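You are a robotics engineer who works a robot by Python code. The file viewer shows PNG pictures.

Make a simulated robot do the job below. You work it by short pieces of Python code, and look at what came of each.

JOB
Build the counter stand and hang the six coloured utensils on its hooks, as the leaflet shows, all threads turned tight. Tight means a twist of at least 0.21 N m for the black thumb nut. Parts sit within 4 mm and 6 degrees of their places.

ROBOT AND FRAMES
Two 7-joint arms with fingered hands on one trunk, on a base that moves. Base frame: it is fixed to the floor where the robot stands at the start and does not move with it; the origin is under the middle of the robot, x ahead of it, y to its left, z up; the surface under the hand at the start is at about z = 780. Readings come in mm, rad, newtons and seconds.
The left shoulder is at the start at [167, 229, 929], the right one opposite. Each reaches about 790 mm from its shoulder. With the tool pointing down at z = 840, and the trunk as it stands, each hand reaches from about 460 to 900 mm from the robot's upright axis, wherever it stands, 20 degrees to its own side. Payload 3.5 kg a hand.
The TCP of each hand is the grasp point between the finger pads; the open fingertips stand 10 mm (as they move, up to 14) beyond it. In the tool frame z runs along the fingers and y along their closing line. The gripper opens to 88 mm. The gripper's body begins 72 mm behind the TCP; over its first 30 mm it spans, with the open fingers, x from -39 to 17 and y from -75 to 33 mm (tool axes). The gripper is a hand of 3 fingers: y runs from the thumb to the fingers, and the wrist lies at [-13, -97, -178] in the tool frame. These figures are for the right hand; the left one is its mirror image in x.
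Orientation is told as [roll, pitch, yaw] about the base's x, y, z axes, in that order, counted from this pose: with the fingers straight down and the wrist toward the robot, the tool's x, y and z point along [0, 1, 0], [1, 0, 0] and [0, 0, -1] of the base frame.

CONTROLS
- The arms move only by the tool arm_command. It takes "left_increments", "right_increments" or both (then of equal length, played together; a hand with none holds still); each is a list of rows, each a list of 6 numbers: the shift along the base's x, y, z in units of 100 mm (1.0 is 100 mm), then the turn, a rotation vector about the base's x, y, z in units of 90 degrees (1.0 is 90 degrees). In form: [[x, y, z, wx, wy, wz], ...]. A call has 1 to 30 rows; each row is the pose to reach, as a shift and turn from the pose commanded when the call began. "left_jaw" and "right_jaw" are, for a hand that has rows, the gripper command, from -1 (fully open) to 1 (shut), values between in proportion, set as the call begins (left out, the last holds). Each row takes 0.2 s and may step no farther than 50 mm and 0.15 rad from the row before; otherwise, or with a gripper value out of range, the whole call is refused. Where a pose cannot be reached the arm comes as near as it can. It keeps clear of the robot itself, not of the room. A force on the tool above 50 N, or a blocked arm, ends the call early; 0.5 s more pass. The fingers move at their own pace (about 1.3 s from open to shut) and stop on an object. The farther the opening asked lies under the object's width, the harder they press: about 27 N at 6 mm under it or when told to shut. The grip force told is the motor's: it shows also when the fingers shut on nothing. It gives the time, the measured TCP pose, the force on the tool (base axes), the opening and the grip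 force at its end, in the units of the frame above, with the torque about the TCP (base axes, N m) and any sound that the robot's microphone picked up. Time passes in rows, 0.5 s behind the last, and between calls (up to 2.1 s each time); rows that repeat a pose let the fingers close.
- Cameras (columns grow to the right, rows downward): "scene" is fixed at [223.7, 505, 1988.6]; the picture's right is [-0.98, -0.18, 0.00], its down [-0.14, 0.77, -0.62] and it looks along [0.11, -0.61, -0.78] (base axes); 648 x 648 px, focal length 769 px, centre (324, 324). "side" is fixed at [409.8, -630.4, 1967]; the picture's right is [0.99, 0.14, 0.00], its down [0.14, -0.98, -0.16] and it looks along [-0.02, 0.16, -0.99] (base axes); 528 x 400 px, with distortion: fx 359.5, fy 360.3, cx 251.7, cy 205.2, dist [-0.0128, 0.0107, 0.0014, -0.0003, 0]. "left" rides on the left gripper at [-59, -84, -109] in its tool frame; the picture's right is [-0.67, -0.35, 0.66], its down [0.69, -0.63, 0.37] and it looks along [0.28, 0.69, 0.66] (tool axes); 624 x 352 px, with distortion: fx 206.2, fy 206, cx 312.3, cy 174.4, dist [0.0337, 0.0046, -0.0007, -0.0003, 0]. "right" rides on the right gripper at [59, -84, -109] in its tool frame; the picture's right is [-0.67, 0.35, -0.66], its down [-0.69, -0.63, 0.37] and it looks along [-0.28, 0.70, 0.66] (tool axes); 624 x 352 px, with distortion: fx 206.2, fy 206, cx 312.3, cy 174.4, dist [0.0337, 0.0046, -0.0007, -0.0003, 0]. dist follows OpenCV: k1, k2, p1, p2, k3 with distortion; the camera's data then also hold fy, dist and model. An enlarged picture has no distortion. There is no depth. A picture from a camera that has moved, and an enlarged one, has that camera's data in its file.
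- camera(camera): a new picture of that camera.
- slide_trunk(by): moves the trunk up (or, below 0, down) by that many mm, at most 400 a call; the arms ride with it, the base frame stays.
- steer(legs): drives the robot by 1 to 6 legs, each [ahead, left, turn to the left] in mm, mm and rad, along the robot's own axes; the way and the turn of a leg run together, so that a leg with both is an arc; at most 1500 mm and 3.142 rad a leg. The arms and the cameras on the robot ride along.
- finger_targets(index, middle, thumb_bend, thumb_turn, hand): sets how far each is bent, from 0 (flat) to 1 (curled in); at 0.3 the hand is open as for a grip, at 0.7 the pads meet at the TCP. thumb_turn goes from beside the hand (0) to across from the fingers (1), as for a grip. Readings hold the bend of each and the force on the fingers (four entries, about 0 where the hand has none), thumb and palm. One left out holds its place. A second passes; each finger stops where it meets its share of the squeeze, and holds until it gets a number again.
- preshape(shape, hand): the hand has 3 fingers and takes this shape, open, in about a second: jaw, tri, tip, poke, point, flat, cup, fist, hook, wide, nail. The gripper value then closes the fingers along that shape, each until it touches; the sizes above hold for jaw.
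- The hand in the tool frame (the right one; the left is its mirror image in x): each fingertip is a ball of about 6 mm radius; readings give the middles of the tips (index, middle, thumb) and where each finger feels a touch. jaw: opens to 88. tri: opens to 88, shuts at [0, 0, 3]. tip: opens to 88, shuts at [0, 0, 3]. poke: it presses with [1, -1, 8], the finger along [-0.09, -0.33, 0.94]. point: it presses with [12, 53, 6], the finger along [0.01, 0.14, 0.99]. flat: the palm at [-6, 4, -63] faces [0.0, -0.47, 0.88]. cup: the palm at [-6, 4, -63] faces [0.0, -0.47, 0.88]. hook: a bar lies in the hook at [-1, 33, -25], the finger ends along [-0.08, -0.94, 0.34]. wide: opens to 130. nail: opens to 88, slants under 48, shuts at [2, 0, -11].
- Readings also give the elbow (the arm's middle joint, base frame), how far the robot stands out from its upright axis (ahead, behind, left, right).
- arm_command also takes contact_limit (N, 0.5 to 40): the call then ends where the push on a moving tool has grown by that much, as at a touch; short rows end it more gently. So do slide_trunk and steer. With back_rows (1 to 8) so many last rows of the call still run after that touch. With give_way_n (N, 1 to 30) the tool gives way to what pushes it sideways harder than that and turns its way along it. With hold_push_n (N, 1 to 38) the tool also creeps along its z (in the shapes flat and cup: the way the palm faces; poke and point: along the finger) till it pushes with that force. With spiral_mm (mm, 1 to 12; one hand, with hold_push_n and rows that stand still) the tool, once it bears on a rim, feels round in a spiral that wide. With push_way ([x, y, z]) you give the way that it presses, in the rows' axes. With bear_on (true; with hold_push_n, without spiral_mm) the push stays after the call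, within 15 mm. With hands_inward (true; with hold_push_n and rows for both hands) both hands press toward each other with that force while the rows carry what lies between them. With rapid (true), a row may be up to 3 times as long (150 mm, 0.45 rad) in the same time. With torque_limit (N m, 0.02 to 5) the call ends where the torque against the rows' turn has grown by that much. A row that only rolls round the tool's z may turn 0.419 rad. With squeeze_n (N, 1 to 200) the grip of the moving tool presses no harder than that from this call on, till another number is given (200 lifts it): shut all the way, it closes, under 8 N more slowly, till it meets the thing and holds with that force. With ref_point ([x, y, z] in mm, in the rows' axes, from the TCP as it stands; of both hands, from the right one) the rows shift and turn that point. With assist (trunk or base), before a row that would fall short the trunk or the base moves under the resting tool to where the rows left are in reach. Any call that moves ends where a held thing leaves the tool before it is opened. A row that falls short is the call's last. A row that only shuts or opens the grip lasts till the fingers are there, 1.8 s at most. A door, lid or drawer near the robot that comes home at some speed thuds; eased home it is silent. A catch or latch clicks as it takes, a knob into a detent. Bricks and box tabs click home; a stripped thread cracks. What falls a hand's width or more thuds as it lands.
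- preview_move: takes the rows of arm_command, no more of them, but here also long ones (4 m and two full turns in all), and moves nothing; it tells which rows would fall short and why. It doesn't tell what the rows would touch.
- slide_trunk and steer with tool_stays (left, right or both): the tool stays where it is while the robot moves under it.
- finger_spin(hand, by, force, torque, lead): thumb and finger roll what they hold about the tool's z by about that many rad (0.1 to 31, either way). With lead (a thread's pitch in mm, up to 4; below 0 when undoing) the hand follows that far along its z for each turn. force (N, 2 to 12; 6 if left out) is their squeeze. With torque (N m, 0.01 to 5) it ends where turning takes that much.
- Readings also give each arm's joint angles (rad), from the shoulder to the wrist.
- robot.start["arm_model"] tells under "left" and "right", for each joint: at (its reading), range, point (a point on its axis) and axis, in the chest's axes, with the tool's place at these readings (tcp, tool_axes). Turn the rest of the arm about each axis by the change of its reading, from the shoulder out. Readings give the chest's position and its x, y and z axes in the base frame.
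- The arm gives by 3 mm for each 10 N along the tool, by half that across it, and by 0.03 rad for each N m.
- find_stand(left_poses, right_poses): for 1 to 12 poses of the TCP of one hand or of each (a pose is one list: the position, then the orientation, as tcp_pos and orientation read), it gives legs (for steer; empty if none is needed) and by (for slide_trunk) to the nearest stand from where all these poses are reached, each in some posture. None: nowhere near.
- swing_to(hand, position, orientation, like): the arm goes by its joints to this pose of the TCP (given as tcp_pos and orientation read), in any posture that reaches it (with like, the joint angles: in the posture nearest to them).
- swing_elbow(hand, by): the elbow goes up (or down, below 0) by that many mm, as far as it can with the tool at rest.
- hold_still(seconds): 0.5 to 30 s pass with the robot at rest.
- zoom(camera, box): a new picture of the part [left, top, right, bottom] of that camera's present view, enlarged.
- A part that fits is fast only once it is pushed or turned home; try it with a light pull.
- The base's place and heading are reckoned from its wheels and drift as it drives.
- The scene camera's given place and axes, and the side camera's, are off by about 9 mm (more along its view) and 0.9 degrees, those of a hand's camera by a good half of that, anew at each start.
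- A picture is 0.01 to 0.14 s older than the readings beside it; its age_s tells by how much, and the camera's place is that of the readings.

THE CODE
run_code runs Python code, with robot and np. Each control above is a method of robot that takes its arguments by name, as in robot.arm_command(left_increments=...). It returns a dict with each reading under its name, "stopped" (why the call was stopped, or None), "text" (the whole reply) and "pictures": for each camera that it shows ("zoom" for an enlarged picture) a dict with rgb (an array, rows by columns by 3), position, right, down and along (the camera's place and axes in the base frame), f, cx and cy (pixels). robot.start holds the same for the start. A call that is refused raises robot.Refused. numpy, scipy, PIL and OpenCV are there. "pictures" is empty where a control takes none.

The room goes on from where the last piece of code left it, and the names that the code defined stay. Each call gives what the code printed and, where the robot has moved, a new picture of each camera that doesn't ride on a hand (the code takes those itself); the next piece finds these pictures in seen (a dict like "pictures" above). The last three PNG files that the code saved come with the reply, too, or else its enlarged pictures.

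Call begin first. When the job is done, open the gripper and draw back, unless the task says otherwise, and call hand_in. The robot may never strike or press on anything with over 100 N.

Request:
begin()

```text
The code runs in /workdir/runs/start0.
time_s: 0.0
left_tcp_pos: [545.7, -52.3, 1112.4]
left_orientation: [0.002, 0.001, 0.0]
left_wrist_force: [0.0, 0.0, 0.1]
left_wrist_torque: [0.02, 0.02, 0.02]
left_finger_gap: 87.7
left_grip_force: 0.1
left_shape: jaw
left_bend: [0.3, 0.3, 0.3, 0.97]
left_finger forces: [0.0, 0.0, 0.0, 0.1, 0.1, 0.1]
left_fingertips: [[-4.6, 49.5, 1.9], [8.8, 50.3, 2.8], [-0.2, -50.0, 1.1]]
left_joint angles: [2.866, 0.597, -1.332, 1.117, 2.466, -2.243, 1.937]
left_elbow: [365.9, 202.2, 1153.1]
right_tcp_pos: [387.3, -420.7, 1001.1]
right_orientation: [0.003, 0.003, -0.002]
right_wrist_force: [-0.1, 0.0, 0.3]
right_wrist_torque: [-0.01, -0.01, -0.01]
right_finger_gap: 87.6
right_grip_force: 0.0
right_shape: jaw
right_bend: [0.3, 0.3, 0.3, 0.97]
right_finger forces: [0.0, 0.0, 0.0, 0.0, 0.0, 0.0]
right_fingertips: [[4.8, 48.8, 2.4], [-9.2, 49.3, 3.2], [0.7, -50.3, 0.6]]
right_joint angles: [1.799, 2.569, -0.724, 2.046, 2.709, -1.662, 0.721]
right_elbow: [39.9, -470.5, 1042.0]
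trunk travel left (down, up): [-25.0, 430.0]
robot x, y, heading: [3.3, -0.2, -0.003]
stands out: [610.0, 249.0, 285.0, 544.0]
chest position: [113.0, -2.1, 915.8]
chest axes: [[0.8844, 0.0008, -0.4667], [0.0, 1.0, 0.0016], [0.4667, -0.0015, 0.8844]]
at 0 s; pictures: scene, side
```

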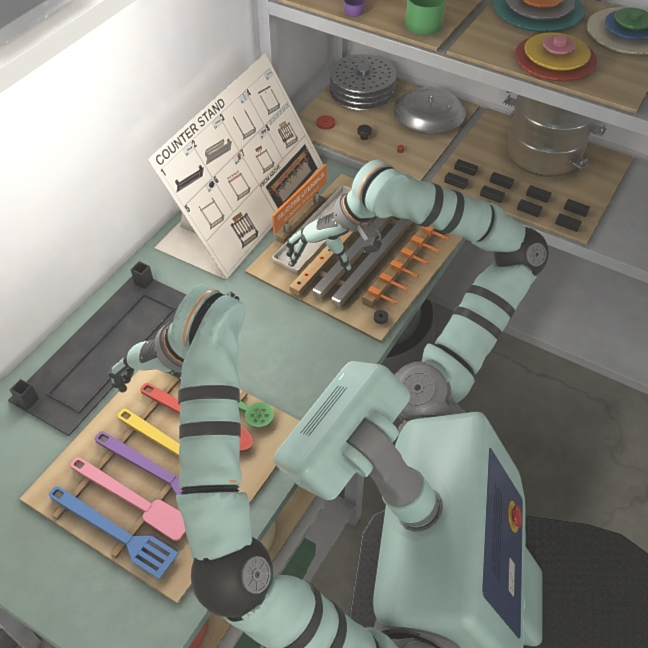

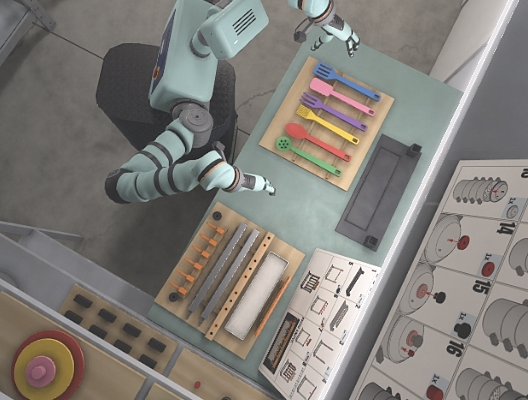

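```python
from PIL import Image
def save(p,name): 
    Image.fromarray(p['rgb']).save(name)
r=robot.zoom(camera='scene',box=[140,50,340,280]); p=r['pictures']['zoom']; print(p['rgb'].shape, {k:v for k,v in p.items() if k!='rgb'}); save(p,'a.png')
r=robot.zoom(camera='side',box=[250,240,390,400]); save(r['pictures']['zoom'],'b.png')
r=robot.zoom(camera='side',box=[150,195,310,365]); save(r['pictures']['zoom'],'c.png')
print(robot.start['arm_model'])
print(robot.start.keys())
```

```text
(648, 648, 3) {'position': array([ 223.7,  505. , 1988.6]), 'right': array([-0.984 , -0.1784,  0.    ]), 'down': array([-0.1395,  0.7695, -0.6233]), 'along': array([ 0.1112, -0.6133, -0.782 ]), 'f': 2167.7, 'cx': 560.7, 'cy': 772.0, 'age_s': 0.08}
{'left': {'at': [2.86496, 0.5962, -1.33238, 1.11666, 2.4658, -2.24257, 1.93766], 'range': [[-1.15192, 2.96706], [-0.40143, 2.56563], [-2.56563, 2.56563], [0.03491, 2.51327], [-2.86234, 2.86234], [-2.86234, 2.86234], [-3.00197, 3.00197]], 'point': [[35.8, 174.5, -0.5], [41.2, 230.4, 36.8], [64.4, 231.1, 124.1], [114.2, 204.3, 329.2], [120.7, 136.2, 396.4], [116.3, -35.6, 487.3], [166.2, -35.7, 464.1]], 'axis': [[0.0005, -0.9558, -0.2941], [-0.9632, -0.0796, 0.2568], [-0.257, -0.0081, -0.9664], [0.9546, -0.158, -0.2525], [0.0226, 0.8837, -0.4675], [-0.7945, 0.3102, -0.5221], [-0.9064, 0.0017, 0.4224]], 'slides': [False, False, False, False, False, False, False], 'tcp': [285.4, -48.7, 375.9], 'tool_axes': [[0.0008, 1.0, -0.0021], [0.8828, 0.0003, 0.4697], [0.4697, -0.0023, -0.8828]]}, 'right': {'at': [1.79978, 2.56965, -0.72414, 2.045, 2.70823, -1.66155, 0.72082], 'range': [[-1.15192, 2.96706], [-0.40143, 2.56563], [-2.56563, 2.56563], [0.03491, 2.51327], [-2.86234, 2.86234], [-2.86234, 2.86234], [-3.00197, 3.00197]], 'point': [[35.6, -171.5, 0.0],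 [54.8, -231.7, 23.6], [-1.9, -301.6, 31.3], [-124.9, -469.3, 76.2], [-84.6, -471.6, 163.2], [26.4, -430.0, 317.3], [76.3, -430.1, 294.0]], 'axis': [[-0.002, -0.9549, 0.2969], [0.2309, -0.2893, -0.929], [-0.6275, -0.774, 0.0851], [-0.71, 0.6136, 0.3456], [0.5709, 0.2142, 0.7926], [0.6936, -0.6514, 0.3075], [0.9064, -0.0021, -0.4225]], 'slides': [False, False, False, False, False, False, False], 'tcp': [195.5, -417.7, 205.8], 'tool_axes': [[0.0018, 1.0, -0.0012], [0.8829, -0.001, 0.4696], [0.4696, -0.0019, -0.8829]]}}
dict_keys(['stopped', 'text', 'time_s', 'left_tcp_pos', 'left_orientation', 'left_wrist_force', 'left_wrist_torque', 'left_finger_gap', 'left_grip_force', 'left_shape', 'left_bend', 'left_finger forces', 'left_fingertips', 'left_joint angles', 'left_elbow', 'right_tcp_pos', 'right_orientation', 'right_wrist_force', 'right_wrist_torque', 'right_finger_gap', 'right_grip_force', 'right_shape', 'right_bend', 'right_finger forces', 'right_fingertips', 'right_joint angles', 'right_elbow', 'trunk travel left (down, up)', 'robot x, y, heading', 'stands out', 'chest position', 'chest axes', 'pictures', 'arm_model'])
at 0 s; pictures: a.png, b.png, c.png
```

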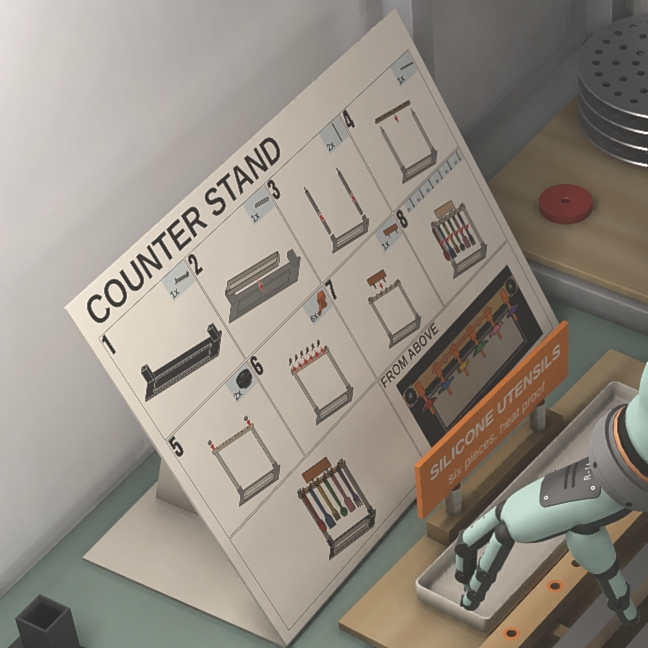

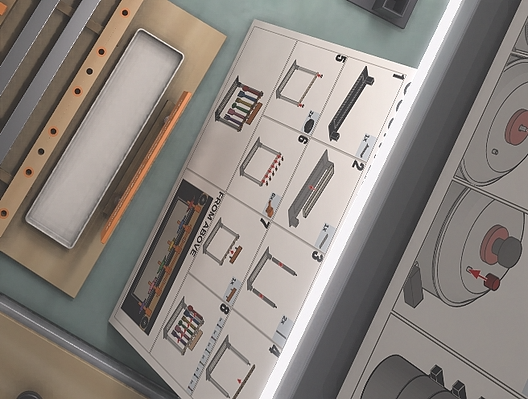

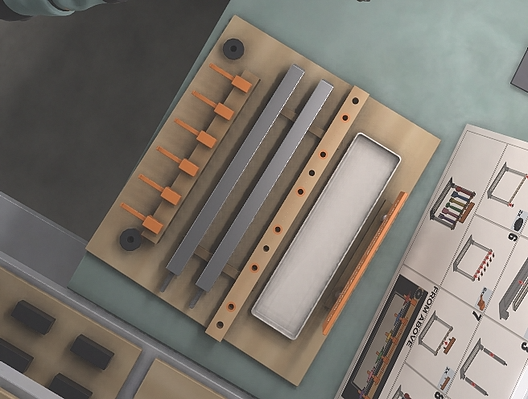

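```python
def zs(cam,box,name):
    r=robot.zoom(camera=cam,box=box); p=r['pictures']['zoom']; save(p,name); return p
p1=zs('scene',[155,105,263,213],'a.png')
p2=zs('scene',[215,60,323,168],'b.png')
p3=zs('scene',[215,135,323,260],'c.png')
```

```text
at 0 s; pictures: a.png, b.png, c.png
```

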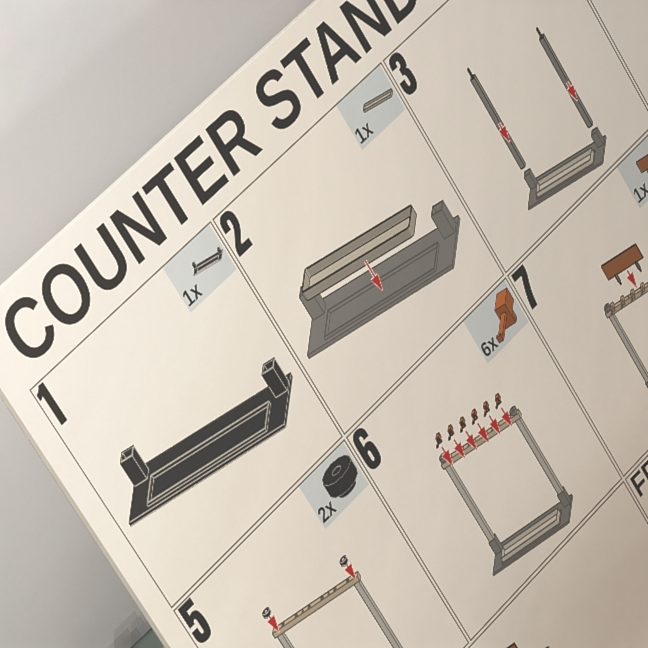

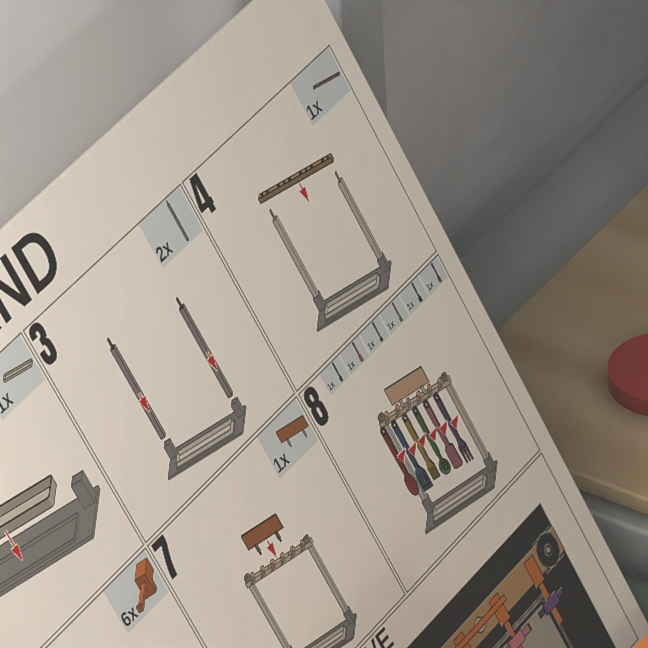

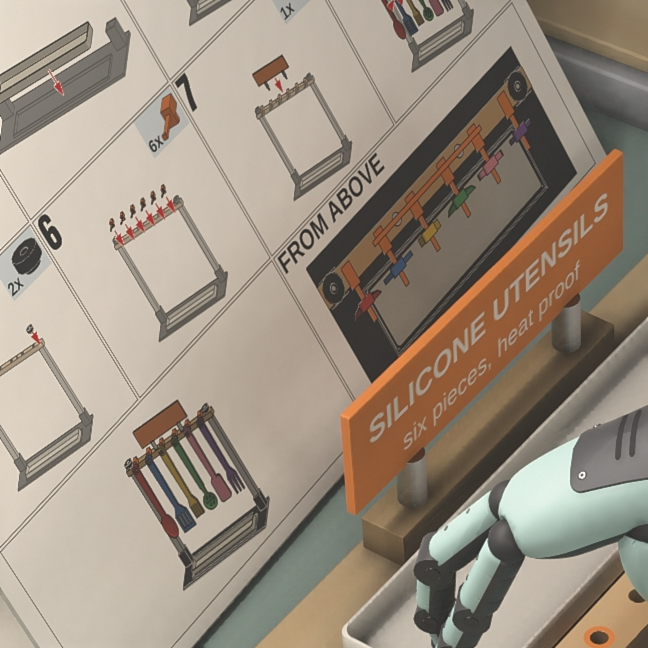

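```python
p1=zs('scene',[335,210,465,340],'a.png')
p2=zs('scene',[0,250,200,450],'b.png')
p3=zs('side',[250,45,440,260],'c.png')
```

```text
at 0 s; pictures: a.png, b.png, c.png
```

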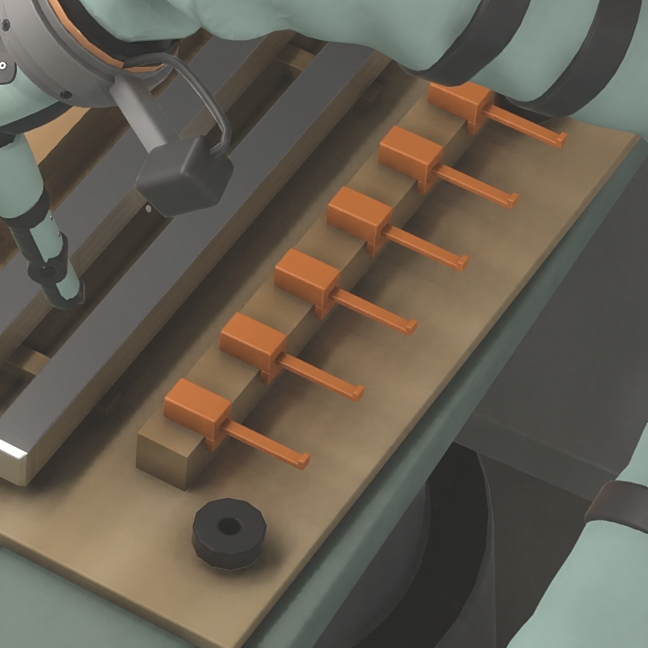

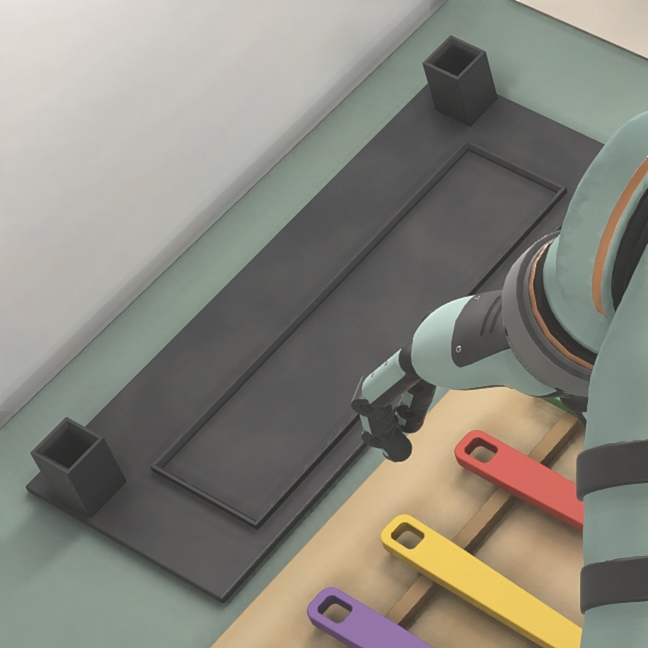

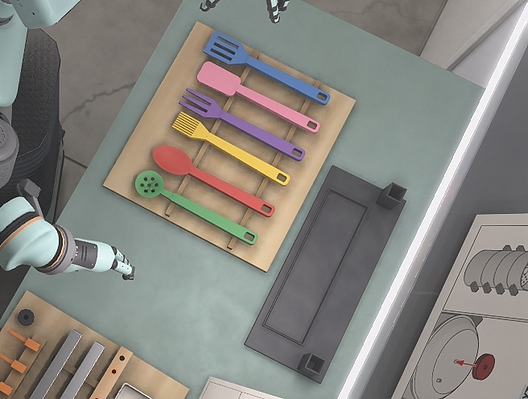

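```python
r=robot.camera(camera='left'); pl=r['pictures']['left']; save(pl,'a.png')
r=robot.camera(camera='right'); pr=r['pictures']['right']; save(pr,'b.png')
print({k:v for k,v in pl.items() if k!='rgb'});print({k:v for k,v in pr.items() if k!='rgb'})
p3=zs('scene',[20,370,290,610],'c.png')
print({k:v for k,v in robot.start['pictures']['side'].items() if k!='rgb'})
```

```text
{'position': array([ 462.8, -112.7, 1219. ]), 'right': array([-0.3488, -0.6696, -0.6557]), 'down': array([-0.6293,  0.6858, -0.3656]), 'along': array([ 0.6945,  0.2851, -0.6606]), 'f': 206.2, 'cx': 312.3, 'cy': 174.4, 'fy': 206.0, 'dist': array([ 0.0337,  0.0046, -0.0007, -0.0003,  0.    ]), 'model': 'radial', 'age_s': 0.022}
{'position': array([ 303.8, -361.7, 1111.9]), 'right': array([ 0.3483, -0.6718,  0.6537]), 'down': array([-0.6304, -0.684 , -0.3671]), 'along': array([ 0.6938, -0.2843, -0.6618]), 'f': 206.2, 'cx': 312.3, 'cy': 174.4, 'fy': 206.0, 'dist': array([ 0.0337,  0.0046, -0.0007, -0.0003,  0.    ]), 'model': 'radial', 'age_s': 0.018}
{'position': array([ 409.8, -630.4, 1967. ]), 'right': array([0.9901, 0.1403, 0.    ]), 'down': array([ 0.1384, -0.9771, -0.1613]), 'along': array([-0.0226,  0.1597, -0.9869]), 'f': 359.5, 'cx': 251.7, 'cy': 205.2, 'fy': 360.3, 'dist': array([-0.0128,  0.0107,  0.0014, -0.0003,  0.    ]), 'model': 'radial', 'age_s': 0.107}
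at 0 s; pictures: a.png, b.png, c.png
```

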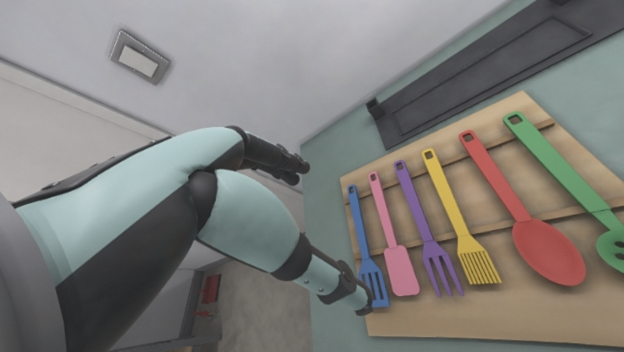

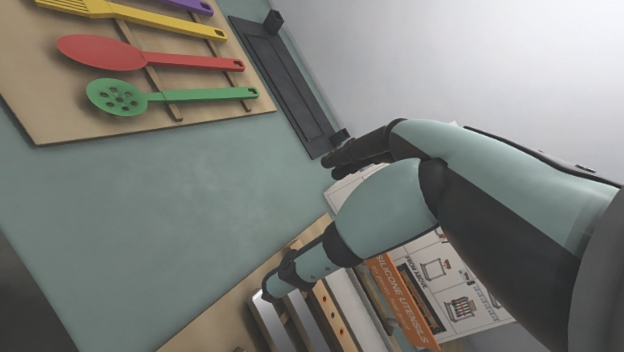

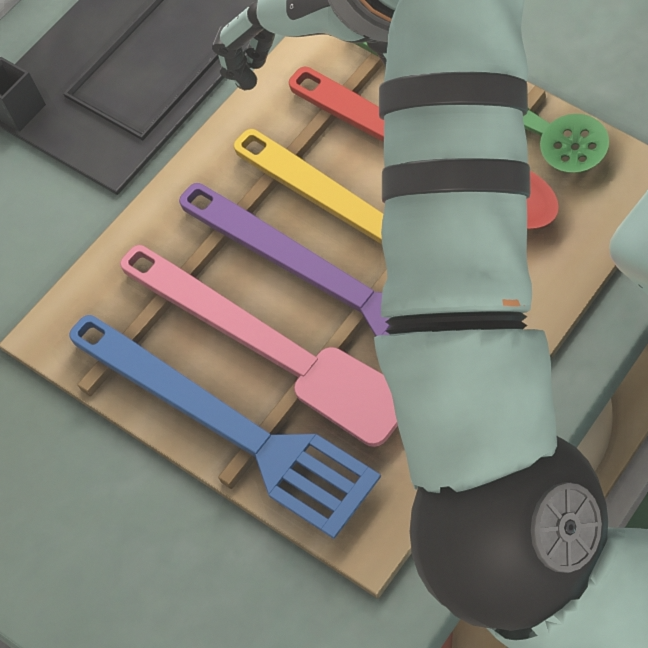

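```python
import cv2, json
from scipy.spatial.transform import Rotation as Rot
np.set_printoptions(precision=2,suppress=True,linewidth=160)
def cam_R(p): 
    R=np.array([p['right'],p['down'],p['along']]).T
    U,S,Vt=np.linalg.svd(R); return U@Vt
def ray(p,u,v):
    K=np.array([[p['f'],0,p['cx']],[0,p.get('fy',p['f']),p['cy']],[0,0,1.]])
    d=p.get('dist',None)
    if d is not None:
        xy=cv2.undistortPointsIter(np.array([[[u,v]]],float),K,np.array(d,float),None,None,(cv2.TERM_CRITERIA_COUNT|cv2.TERM_CRITERIA_EPS,50,1e-9))[0,0]
    else: xy=[(u-p['cx'])/p['f'],(v-p['cy'])/p.get('fy',p['f'])]
    w=cam_R(p)@np.array([xy[0],xy[1],1.]); return np.array(p['position'],float),w/np.linalg.norm(w)
def onz(p,u,v,z):
    o,w=ray(p,u,v); return o+w*(z-o[2])/w[2]
def proj(p,X):
    X=np.atleast_2d(np.array(X,float)); c=(X-p['position'])@cam_R(p)
    x=c[:,0]/c[:,2]; y=c[:,1]/c[:,2]
    d=p.get('dist',None)
    if d is not None:
        r2=x*x+y*y; k=1+d[0]*r2+d[1]*r2*r2+d[4]*r2**3
        x,y=x*k+2*d[2]*x*y+d[3]*(r2+2*x*x), y*k+d[2]*(r2+2*y*y)+2*d[3]*x*y
    return np.stack([p['f']*x+p['cx'],p.get('fy',p['f'])*y+p['cy']],1)
def tri(obs):
    A=np.zeros((3,3));b=np.zeros(3);rs=[]
    for p,u,v in obs:
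        o,w=ray(p,u,v);M=np.eye(3)-np.outer(w,w);A+=M;b+=M@o;rs.append((o,M))
    X=np.linalg.solve(A,b); return X,[round(float(np.linalg.norm(M@(X-o))),1) for o,M in rs]
SC=robot.start['pictures']['scene']; SD=robot.start['pictures']['side']
for n,(u,v) in dict(base_fl=(334,229),base_fr=(377,251),base_nl=(383,135),base_nr=(422,151),ub1=(308,57),ub2=(394,98),ub3=(347,192),ub4=(259,146),pb1=(217,201),pb2=(306,253),pb3=(245,359),pb4=(154,303),tab1=(146,317),tab2=(310,35),tabfar=(385,265),tabfar2=(456,95)).items():
    print(n,onz(SD,u,v,780))
print()
for n,(u,v) in dict(base1=(8,401),base2=(68,435),ub1=(20,498),ub2=(179,603),pb1=(245,271),pb2=(381,341),sockL=(21,389),sockR=(141,267)).items():
    print(n,onz(SC,u,v,780))
print(robot.start['text'])
```

```text
base_fl [ 663.67 -478.89  780.  ]
base_fr [ 811.13 -530.87  780.  ]
base_nl [ 798.62 -130.66  780.  ]
base_nr [ 936.48 -168.93  780.  ]
ub1 [507.63 124.52 780.  ]
ub2 [826.34  11.43 780.  ]
ub3 [ 694.25 -348.62  780.  ]
ub4 [ 378.58 -230.83  780.  ]
pb1 [ 265.43 -440.52  780.  ]
pb2 [ 580.9  -570.02  780.  ]
pb3 [ 430.12 -922.81  780.  ]
pb4 [ 116.97 -795.85  780.  ]
tab1 [  99.61 -841.95  780.  ]
tab2 [504.93 212.35 780.  ]
tabfar [ 840.87 -572.32  780.  ]
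tabfar2 [1043.31   54.35  780.  ]

base1 [ 941.32 -157.73  780.  ]
base2 [ 803.74 -108.95  780.  ]
ub1 [837.1   22.08 780.  ]
ub2 [518.71 144.53 780.  ]
pb1 [ 586.47 -554.63  780.  ]
pb2 [ 277.18 -420.69  780.  ]
sockL [ 928.75 -187.2   780.  ]
sockR [ 807.71 -526.27  780.  ]
time_s: 0.0
left_tcp_pos: [545.7, -52.3, 1112.4]
left_orientation: [0.002, 0.001, 0.0]
left_wrist_force: [0.0, 0.0, 0.1]
left_wrist_torque: [0.02, 0.02, 0.02]
left_finger_gap: 87.7
left_grip_force: 0.1
left_shape: jaw
left_bend: [0.3, 0.3, 0.3, 0.97]
left_finger forces: [0.0, 0.0, 0.0, 0.1, 0.1, 0.1]
left_fingertips: [[-4.6, 49.5, 1.9], [8.8, 50.3, 2.8], [-0.2, -50.0, 1.1]]
left_joint angles: [2.866, 0.597, -1.332, 1.117, 2.466, -2.243, 1.937]
left_elbow: [365.9, 202.2, 1153.1]
right_tcp_pos: [387.3, -420.7, 1001.1]
right_orientation: [0.003, 0.003, -0.002]
right_wrist_force: [-0.1, 0.0, 0.3]
right_wrist_torque: [-0.01, -0.01, -0.01]
right_finger_gap: 87.6
right_grip_force: 0.0
right_shape: jaw
right_bend: [0.3, 0.3, 0.3, 0.97]
right_finger forces: [0.0, 0.0, 0.0, 0.0, 0.0, 0.0]
right_fingertips: [[4.8, 48.8, 2.4], [-9.2, 49.3, 3.2], [0.7, -50.3, 0.6]]
right_joint angles: [1.799, 2.569, -0.724, 2.046, 2.709, -1.662, 0.721]
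right_elbow: [39.9, -470.5, 1042.0]
trunk travel left (down, up): [-25.0, 430.0]
robot x, y, heading: [3.3, -0.2, -0.003]
stands out: [610.0, 249.0, 285.0, 544.0]
chest position: [113.0, -2.1, 915.8]
chest axes: [[0.8844, 0.0008, -0.4667], [0.0, 1.0, 0.0016], [0.4667, -0.0015, 0.8844]]
at 0 s; pictures: none, as the robot has not moved
```

```python
import time
p1=zs('side',[80,0,340,240],'a.png')
p2=zs('scene',[180,300,528,648],'b.png')
for z in (200,300,400):
    print(z,[onz(SD,u,v,z)[:2].round() for u,v in [(97,100),(110,48),(235,65),(238,130),(225,165)]])
print([m for m in dir(robot) if not m.startswith('_')])
```

```text
200 [array([-513.,   95.]), array([-507.,  397.]), array([175., 392.]), array([244.,  34.]), array([ 206., -159.])]
300 [array([-461.,   54.]), array([-455.,  339.]), array([188., 334.]), array([254.,  -3.]), array([ 218., -186.])]
400 [array([-408.,   13.]), array([-403.,  281.]), array([202., 276.]), array([263., -41.]), array([ 229., -213.])]
['Refused', 'start']
at 0 s; pictures: a.png, b.png
```

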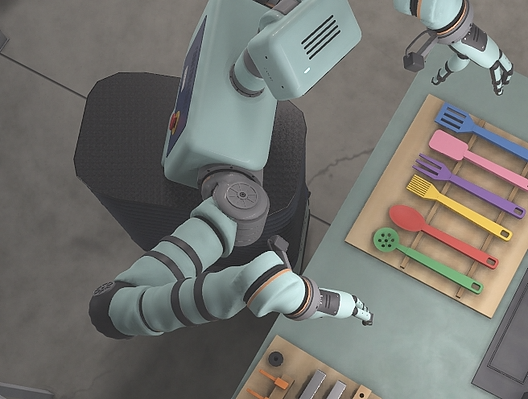

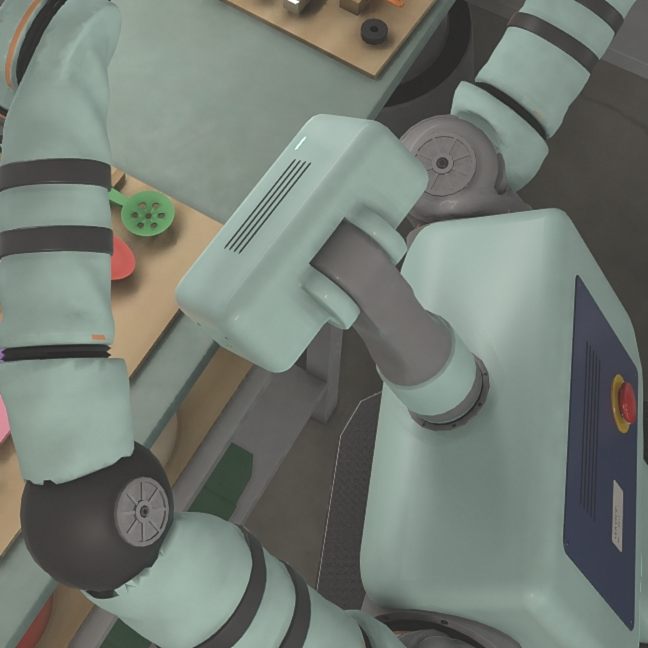

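```python
LAST={}
def upd(r):
    for k,v in r.items():
        if k not in('pictures','text'): LAST[k]=v
    return r
upd(robot.start)
TR=[]
def chest():
    c=np.array(LAST['chest position']);A=np.array(LAST['chest axes']); return c,A
for i in range(4):
    r=upd(robot.slide_trunk(by=75))
    c,A=chest(); 
    print(r['stopped'],r['trunk travel left (down, up)'],c,A[0],'shoulderR',c+np.array([54.8,-231.7,23.6])@A,r['left_tcp_pos'],r['right_tcp_pos'],r['stands out'])
print(r['text'])
```

```text
None [-100.0, 355.0] [  71.1   -0.8 1007.5] [ 0.94  0.   -0.33] shoulderR [ 130.6  -232.51 1011.49] [547.8, -52.3, 1182.9] [388.6, -421.4, 1074.1] [613.0, 241.0, 288.0, 527.0]
None [-175.0, 280.0] [  35.6   -1.7 1094. ] [ 0.98  0.   -0.21] shoulderR [  94.13 -233.42 1105.2 ] [547.8, -52.3, 1259.7] [387.2, -421.8, 1151.7] [612.0, 230.0, 293.0, 536.0]
None [-250.0, 205.0] [   7.3   -0.7 1172.7] [ 0.99  0.   -0.11] shoulderR [  64.45 -232.43 1189.46] [548.0, -52.7, 1334.1] [386.9, -420.9, 1226.1] [611.0, 230.0, 298.0, 550.0]
None [-325.0, 130.0] [ -14.5   -2.7 1250.1] [ 1.    0.   -0.05] shoulderR [  41.38 -234.43 1270.62] [548.0, -51.4, 1409.9] [388.6, -421.3, 1300.8] [612.0, 230.0, 305.0, 562.0]
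time_s: 5.9
left_tcp_pos: [548.0, -51.4, 1409.9]
left_orientation: [0.001, 0.002, 0.0]
left_wrist_force: [0.9, 0.7, 0.4]
left_wrist_torque: [-0.02, 0.02, 0.02]
left_finger_gap: 87.7
left_grip_force: 0.2
left_shape: jaw
left_bend: [0.3, 0.3, 0.3, 0.97]
left_finger forces: [0.1, 0.1, 0.1, 0.0, 0.0, 0.0]
left_fingertips: [[-4.6, 49.5, 1.9], [8.8, 50.3, 2.8], [-0.2, -50.0, 1.1]]
left_joint angles: [2.159, 0.222, -0.799, 0.576, 1.777, -2.157, 1.485]
left_elbow: [284.8, 133.6, 1427.0]
right_tcp_pos: [388.6, -421.3, 1300.8]
right_orientation: [0.004, -0.003, -0.001]
right_wrist_force: [-0.3, 0.0, 0.0]
right_wrist_torque: [-0.01, -0.04, 0.0]
right_finger_gap: 87.7
right_grip_force: 0.2
right_shape: jaw
right_bend: [0.3, 0.3, 0.3, 0.97]
right_finger forces: [0.0, 0.1, 0.0, 0.0, 0.0, 0.0]
right_fingertips: [[4.8, 48.8, 2.4], [-9.2, 49.3, 3.2], [0.7, -50.3, 0.6]]
right_joint angles: [0.639, 2.206, -0.29, 1.887, 2.41, -1.279, 0.668]
right_elbow: [11.4, -487.7, 1424.4]
trunk travel left (down, up): [-325.0, 130.0]
robot x, y, heading: [3.3, -0.2, -0.003]
stands out: [612.0, 230.0, 305.0, 562.0]
chest position: [-14.5, -2.7, 1250.1]
chest axes: [[0.9988, 0.0001, -0.0485], [0.0, 1.0, 0.0017], [0.0485, -0.0017, 0.9988]]
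at 6 s; pictures: scene, side
```

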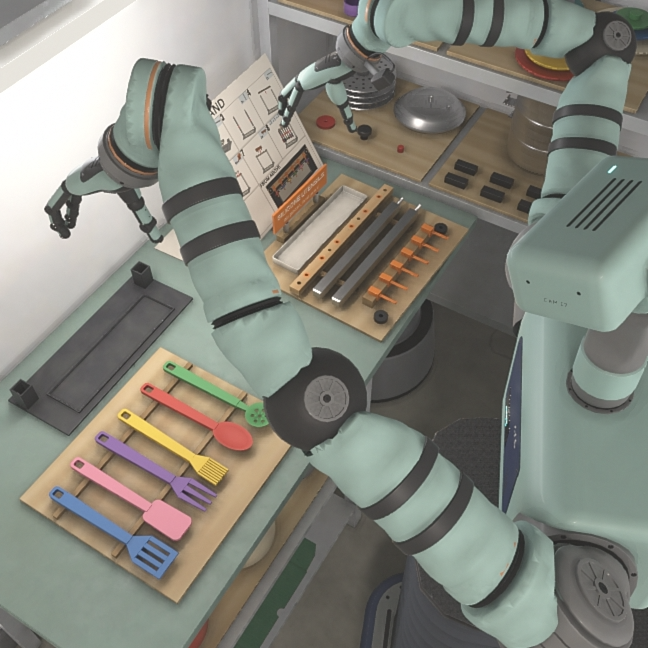

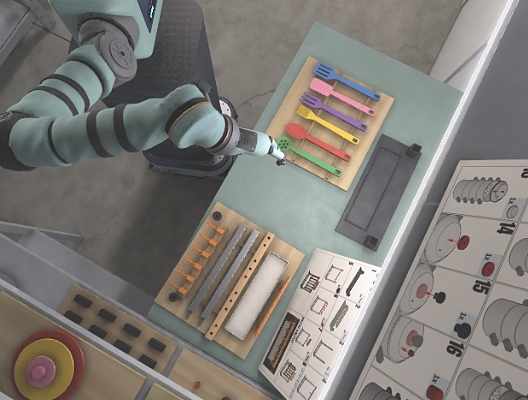

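```python
def mosaic(cam,box,scale=6,tile=None):
    """undistorted enlarged picture of the box, stitched from zooms"""
    l,t,r_,b=box
    W,H={'scene':(648,648),'side':(528,400),'left':(624,352),'right':(624,352)}[cam]
    tw,th=W/scale,H/scale
    nx=int(np.ceil((r_-l)/(tw*0.9))); ny=int(np.ceil((b-t)/(th*0.9)))
    xs=np.linspace(l,max(l,r_-tw),nx) if nx>1 else [min(l,W-tw)]
    ys=np.linspace(t,max(t,b-th),ny) if ny>1 else [min(t,H-th)]
    ps=[]
    for y in ys:
        for x in xs:
            x=min(x,W-tw);y=min(y,H-th)
            ps.append(robot.zoom(camera=cam,box=[float(x),float(y),float(x+tw),float(y+th)])['pictures']['zoom'])
    return ps
t0=time.time()
ps=mosaic('side',[150,200,320,360])
print(time.time()-t0)
for p in ps: print(p['rgb'].shape,{k:v for k,v in p.items() if k!='rgb'})
p1=zs('side',[100,60,300,220],'a.png')
```

```text
6.0399956703186035
(399, 528, 3) {'position': array([ 409.8, -630.4, 1967. ]), 'right': array([0.99, 0.14, 0.  ]), 'down': array([ 0.14, -0.98, -0.16]), 'along': array([-0.02,  0.16, -0.99]), 'f': 2155.7, 'cx': 610.0, 'cy': 31.2, 'age_s': 0.109}
(399, 528, 3) {'position': array([ 409.8, -630.4, 1967. ]), 'right': array([0.99, 0.14, 0.  ]), 'down': array([ 0.14, -0.98, -0.16]), 'along': array([-0.02,  0.16, -0.99]), 'f': 2155.8, 'cx': 363.9, 'cy': 31.2, 'age_s': 0.109}
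(399, 528, 3) {'position': array([ 409.8, -630.4, 1967. ]), 'right': array([0.99, 0.14, 0.  ]), 'down': array([ 0.14, -0.98, -0.16]), 'along': array([-0.02,  0.16, -0.99]), 'f': 2155.7, 'cx': 117.9, 'cy': 31.2, 'age_s': 0.109}
(399, 528, 3) {'position': array([ 409.8, -630.4, 1967. ]), 'right': array([0.99, 0.14, 0.  ]), 'down': array([ 0.14, -0.98, -0.16]), 'along': array([-0.02,  0.16, -0.99]), 'f': 2155.7, 'cx': 610.0, 'cy': -247.9, 'age_s': 0.109}
(399, 528, 3) {'position': array([ 409.8, -630.4, 1967. ]), 'right': array([0.99, 0.14, 0.  ]), 'down': array([ 0.14, -0.98, -0.16]), 'along': array([-0.02,  0.16, -0.99]), 'f': 2157.8, 'cx': 364.0, 'cy': -248.4, 'age_s': 0.109}
(399, 528, 3) {'position': array([ 409.8, -630.4, 1967. ]), 'right': array([0.99, 0.14, 0.  ]), 'down': array([ 0.14, -0.98, -0.16]), 'along': array([-0.02,  0.16, -0.99]), 'f': 2155.7, 'cx': 117.9, 'cy': -248.2, 'age_s': 0.109}
(399, 528, 3) {'position': array([ 409.8, -630.4, 1967. ]), 'right': array([0.99, 0.14, 0.  ]), 'down': array([ 0.14, -0.98, -0.16]), 'along': array([-0.02,  0.16, -0.99]), 'f': 2153.0, 'cx': 609.8, 'cy': -526.4, 'age_s': 0.109}
(399, 528, 3) {'position': array([ 409.8, -630.4, 1967. ]), 'right': array([0.99, 0.14, 0.  ]), 'down': array([ 0.14, -0.98, -0.16]), 'along': array([-0.02,  0.16, -0.99]), 'f': 2153.6, 'cx': 363.9, 'cy': -526.3, 'age_s': 0.109}
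(399, 528, 3) {'position': array([ 409.8, -630.4, 1967. ]), 'right': array([0.99, 0.14, 0.  ]), 'down': array([ 0.14, -0.98, -0.16]), 'along': array([-0.02,  0.16, -0.99]), 'f': 2153.0, 'cx': 118.1, 'cy': -526.4, 'age_s': 0.109}
at 6 s; pictures: a.png
```

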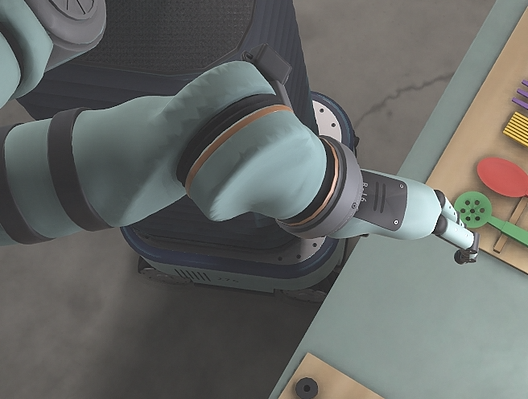

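```python
from PIL import ImageDraw, ImageFont
SZ={'scene':(648,648),'side':(528,400),'left':(624,352),'right':(624,352)}
def stitch(ps,f=None):
    f=f or ps[0]['f']
    ext=[]
    for p in ps:
        h,w=p['rgb'].shape[:2]
        ext.append([(-p['cx'])/p['f'],(-p['cy'])/p['f'],(w-1-p['cx'])/p['f'],(h-1-p['cy'])/p['f']])
    ext=np.array(ext);x0,y0=ext[:,:2].min(0);x1,y1=ext[:,2:].max(0)
    W=int((x1-x0)*f)+1;H=int((y1-y0)*f)+1;cx=-x0*f;cy=-y0*f
    acc=np.zeros((H,W,3),np.float32);ws=np.zeros((H,W),np.float32)
    for p in ps:
        s=f/p['f'];M=np.array([[s,0,cx-s*p['cx']],[0,s,cy-s*p['cy']]])
        h,w=p['rgb'].shape[:2]
        wy=np.minimum(np.arange(h)+1,h-np.arange(h)).clip(0,30);wx=np.minimum(np.arange(w)+1,w-np.arange(w)).clip(0,30)
        wt=np.outer(wy,wx).astype(np.float32)
        im=cv2.warpAffine(p['rgb'].astype(np.float32),M,(W,H),flags=cv2.INTER_LINEAR,borderMode=cv2.BORDER_REPLICATE)
        wt=cv2.warpAffine(wt,M,(W,H),flags=cv2.INTER_LINEAR)
        acc+=im*wt[...,None];ws+=wt
    q={k:v for k,v in ps[0].items()}
    q.update(rgb=(acc/np.maximum(ws,1e-6)[...,None]).clip(0,255).astype(np.uint8),f=f,cx=cx,cy=cy); return q
def hires(cam,box,scale=6):
    q=stitch(mosaic(cam,box,scale)); q['cam']=cam; return q
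A0=np.radians(-21.0)
TU=np.array([np.cos(A0),np.sin(A0),0]);TV=np.array([-np.sin(A0),np.cos(A0),0]);TZ=np.array([0,0,1.])
def T2B(u,v,z): return u*TU+v*TV+z*TZ
def B2T(X): X=np.array(X,float); return np.stack([X@TU,X@TV,X@TZ],-1)
FONT=ImageFont.load_default()
def planeview(p,O,a,b,ra,rb,res,step=20,gamma=1.0,grid=False):
    """picture of the plane O+s*a+t*b; columns: s from ra[0] to ra[1]; rows: t from rb[0] to rb[1]"""
    nx=int(round(abs(ra[1]-ra[0])*res));ny=int(round(abs(rb[1]-rb[0])*res))
    s=ra[0]+np.sign(ra[1]-ra[0])*np.arange(nx)/res;t=rb[0]+np.sign(rb[1]-rb[0])*np.arange(ny)/res
    S,T_=np.meshgrid(s,t)
    X=O+S.reshape(-1,1)*a+T_.reshape(-1,1)*b
    uv=proj(p,X).astype(np.float32)
    behind=((X-p['position'])@np.array(p['along']))<=0; uv[behind]=-10
    im=cv2.remap(p['rgb'],uv[:,0].reshape(ny,nx),uv[:,1].reshape(ny,nx),cv2.INTER_CUBIC)
    if gamma!=1: im=(255*(im/255.)**gamma).astype(np.uint8)
    I=Image.fromarray(im)
    if step:
        d=ImageDraw.Draw(I)
        ss=np.arange(np.ceil(min(ra)/step)*step,max(ra),step);tt=np.arange(np.ceil(min(rb)/step)*step,max(rb),step)
        for k in ss:
            x=abs(k-ra[0])*res; d.line([x,0,x,8],fill=(255,255,0)); d.text((x+2,8),'%d'%k,fill=(255,255,0),stroke_width=1,stroke_fill=(0,0,0))
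        for k in tt:
            y=abs(k-rb[0])*res; d.line([0,y,8,y],fill=(255,255,0)); d.text((10,y-5),'%d'%k,fill=(255,255,0),stroke_width=1,stroke_fill=(0,0,0))
        if grid:
            for k in ss:
                for m in tt:
                    x=abs(k-ra[0])*res;y=abs(m-rb[0])*res; d.line([x-2,y,x+2,y],fill=(0,255,255));d.line([x,y-2,x,y+2],fill=(0,255,255))
    return I
def topview(p,z,ur,vr,res,**k):
    # as the robot sees it: up = +u, left = +v
    return planeview(p,np.array([0,0,z]),TV,TU,(max(vr),min(vr)),(max(ur),min(ur)),res,**k)
SD0=hires('side',[140,30,440,400]); SC0=hires('scene',[0,50,480,610])
topview(SD0,790,(380,980),(-760,340),1.3,step=50).save('a.png')
topview(SC0,790,(380,980),(-760,340),1.3,step=50).save('b.png')
print(SD0['rgb'].shape,SC0['rgb'].shape)
```

```text
(2199, 1791, 3) (3360, 2880, 3)
at 6 s; pictures: a.png, b.png
```

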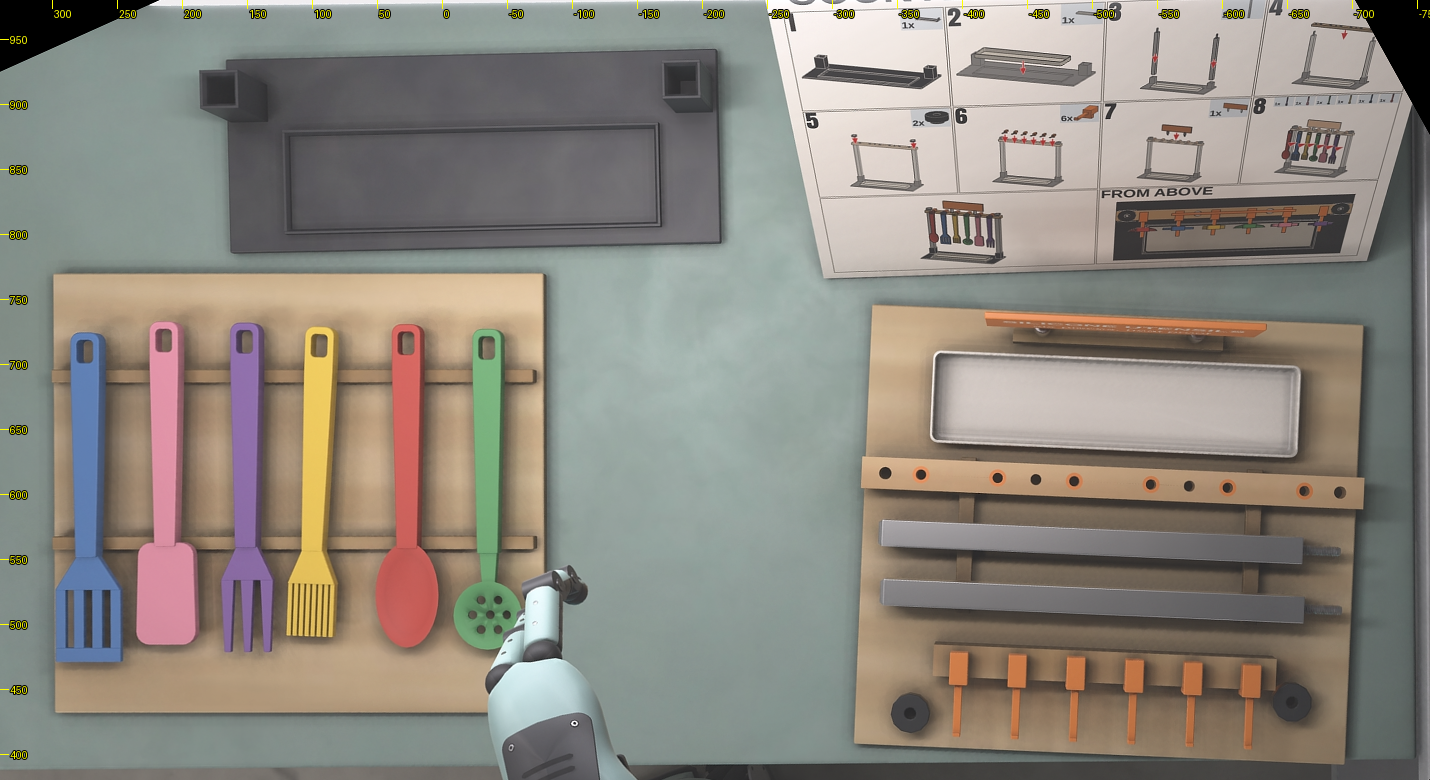

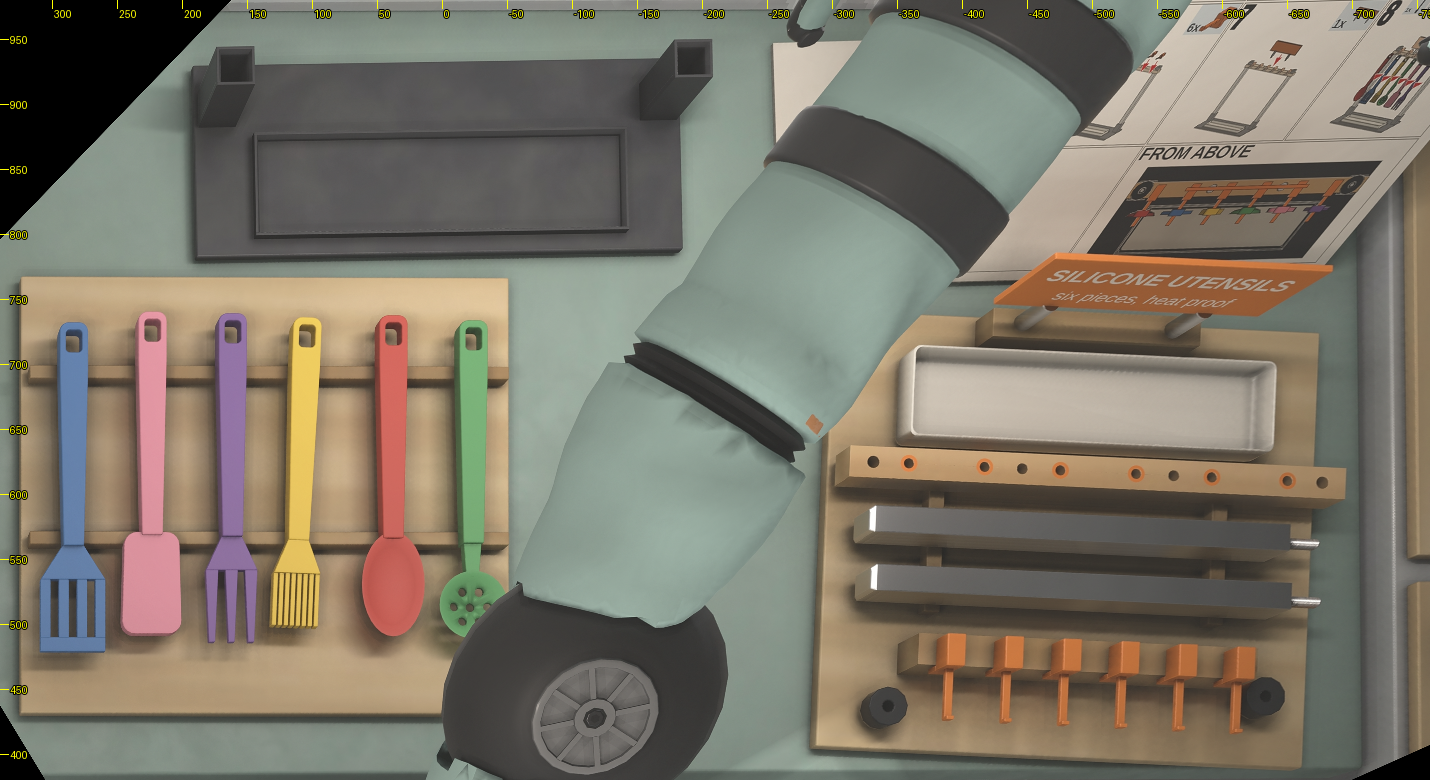

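```python
P0=onz(SD0,*proj(SD0,T2B(767,-294,790))[0],783); P1=onz(SD0,*proj(SD0,T2B(780,-712,790))[0],783)
a=(P1-P0)/np.linalg.norm(P1-P0); n=np.cross(TZ,a); 
print(a,n)
tilt=np.radians(50); b=n*np.cos(tilt)+TZ*np.sin(tilt)
planeview(SD0,P0,a,b,(-20,440),(290,-10),3.2,step=0).save('a.png')
topview(SD0,810,(390,760),(-720,-300),3.2,step=20).save('b.png')
topview(SC0,810,(390,760),(-700,-280),3.2,step=20).save('c.png')
```

```text
[-0.33 -0.94  0.  ] [ 0.94 -0.33  0.  ]
at 6 s; pictures: a.png, b.png, c.png
```

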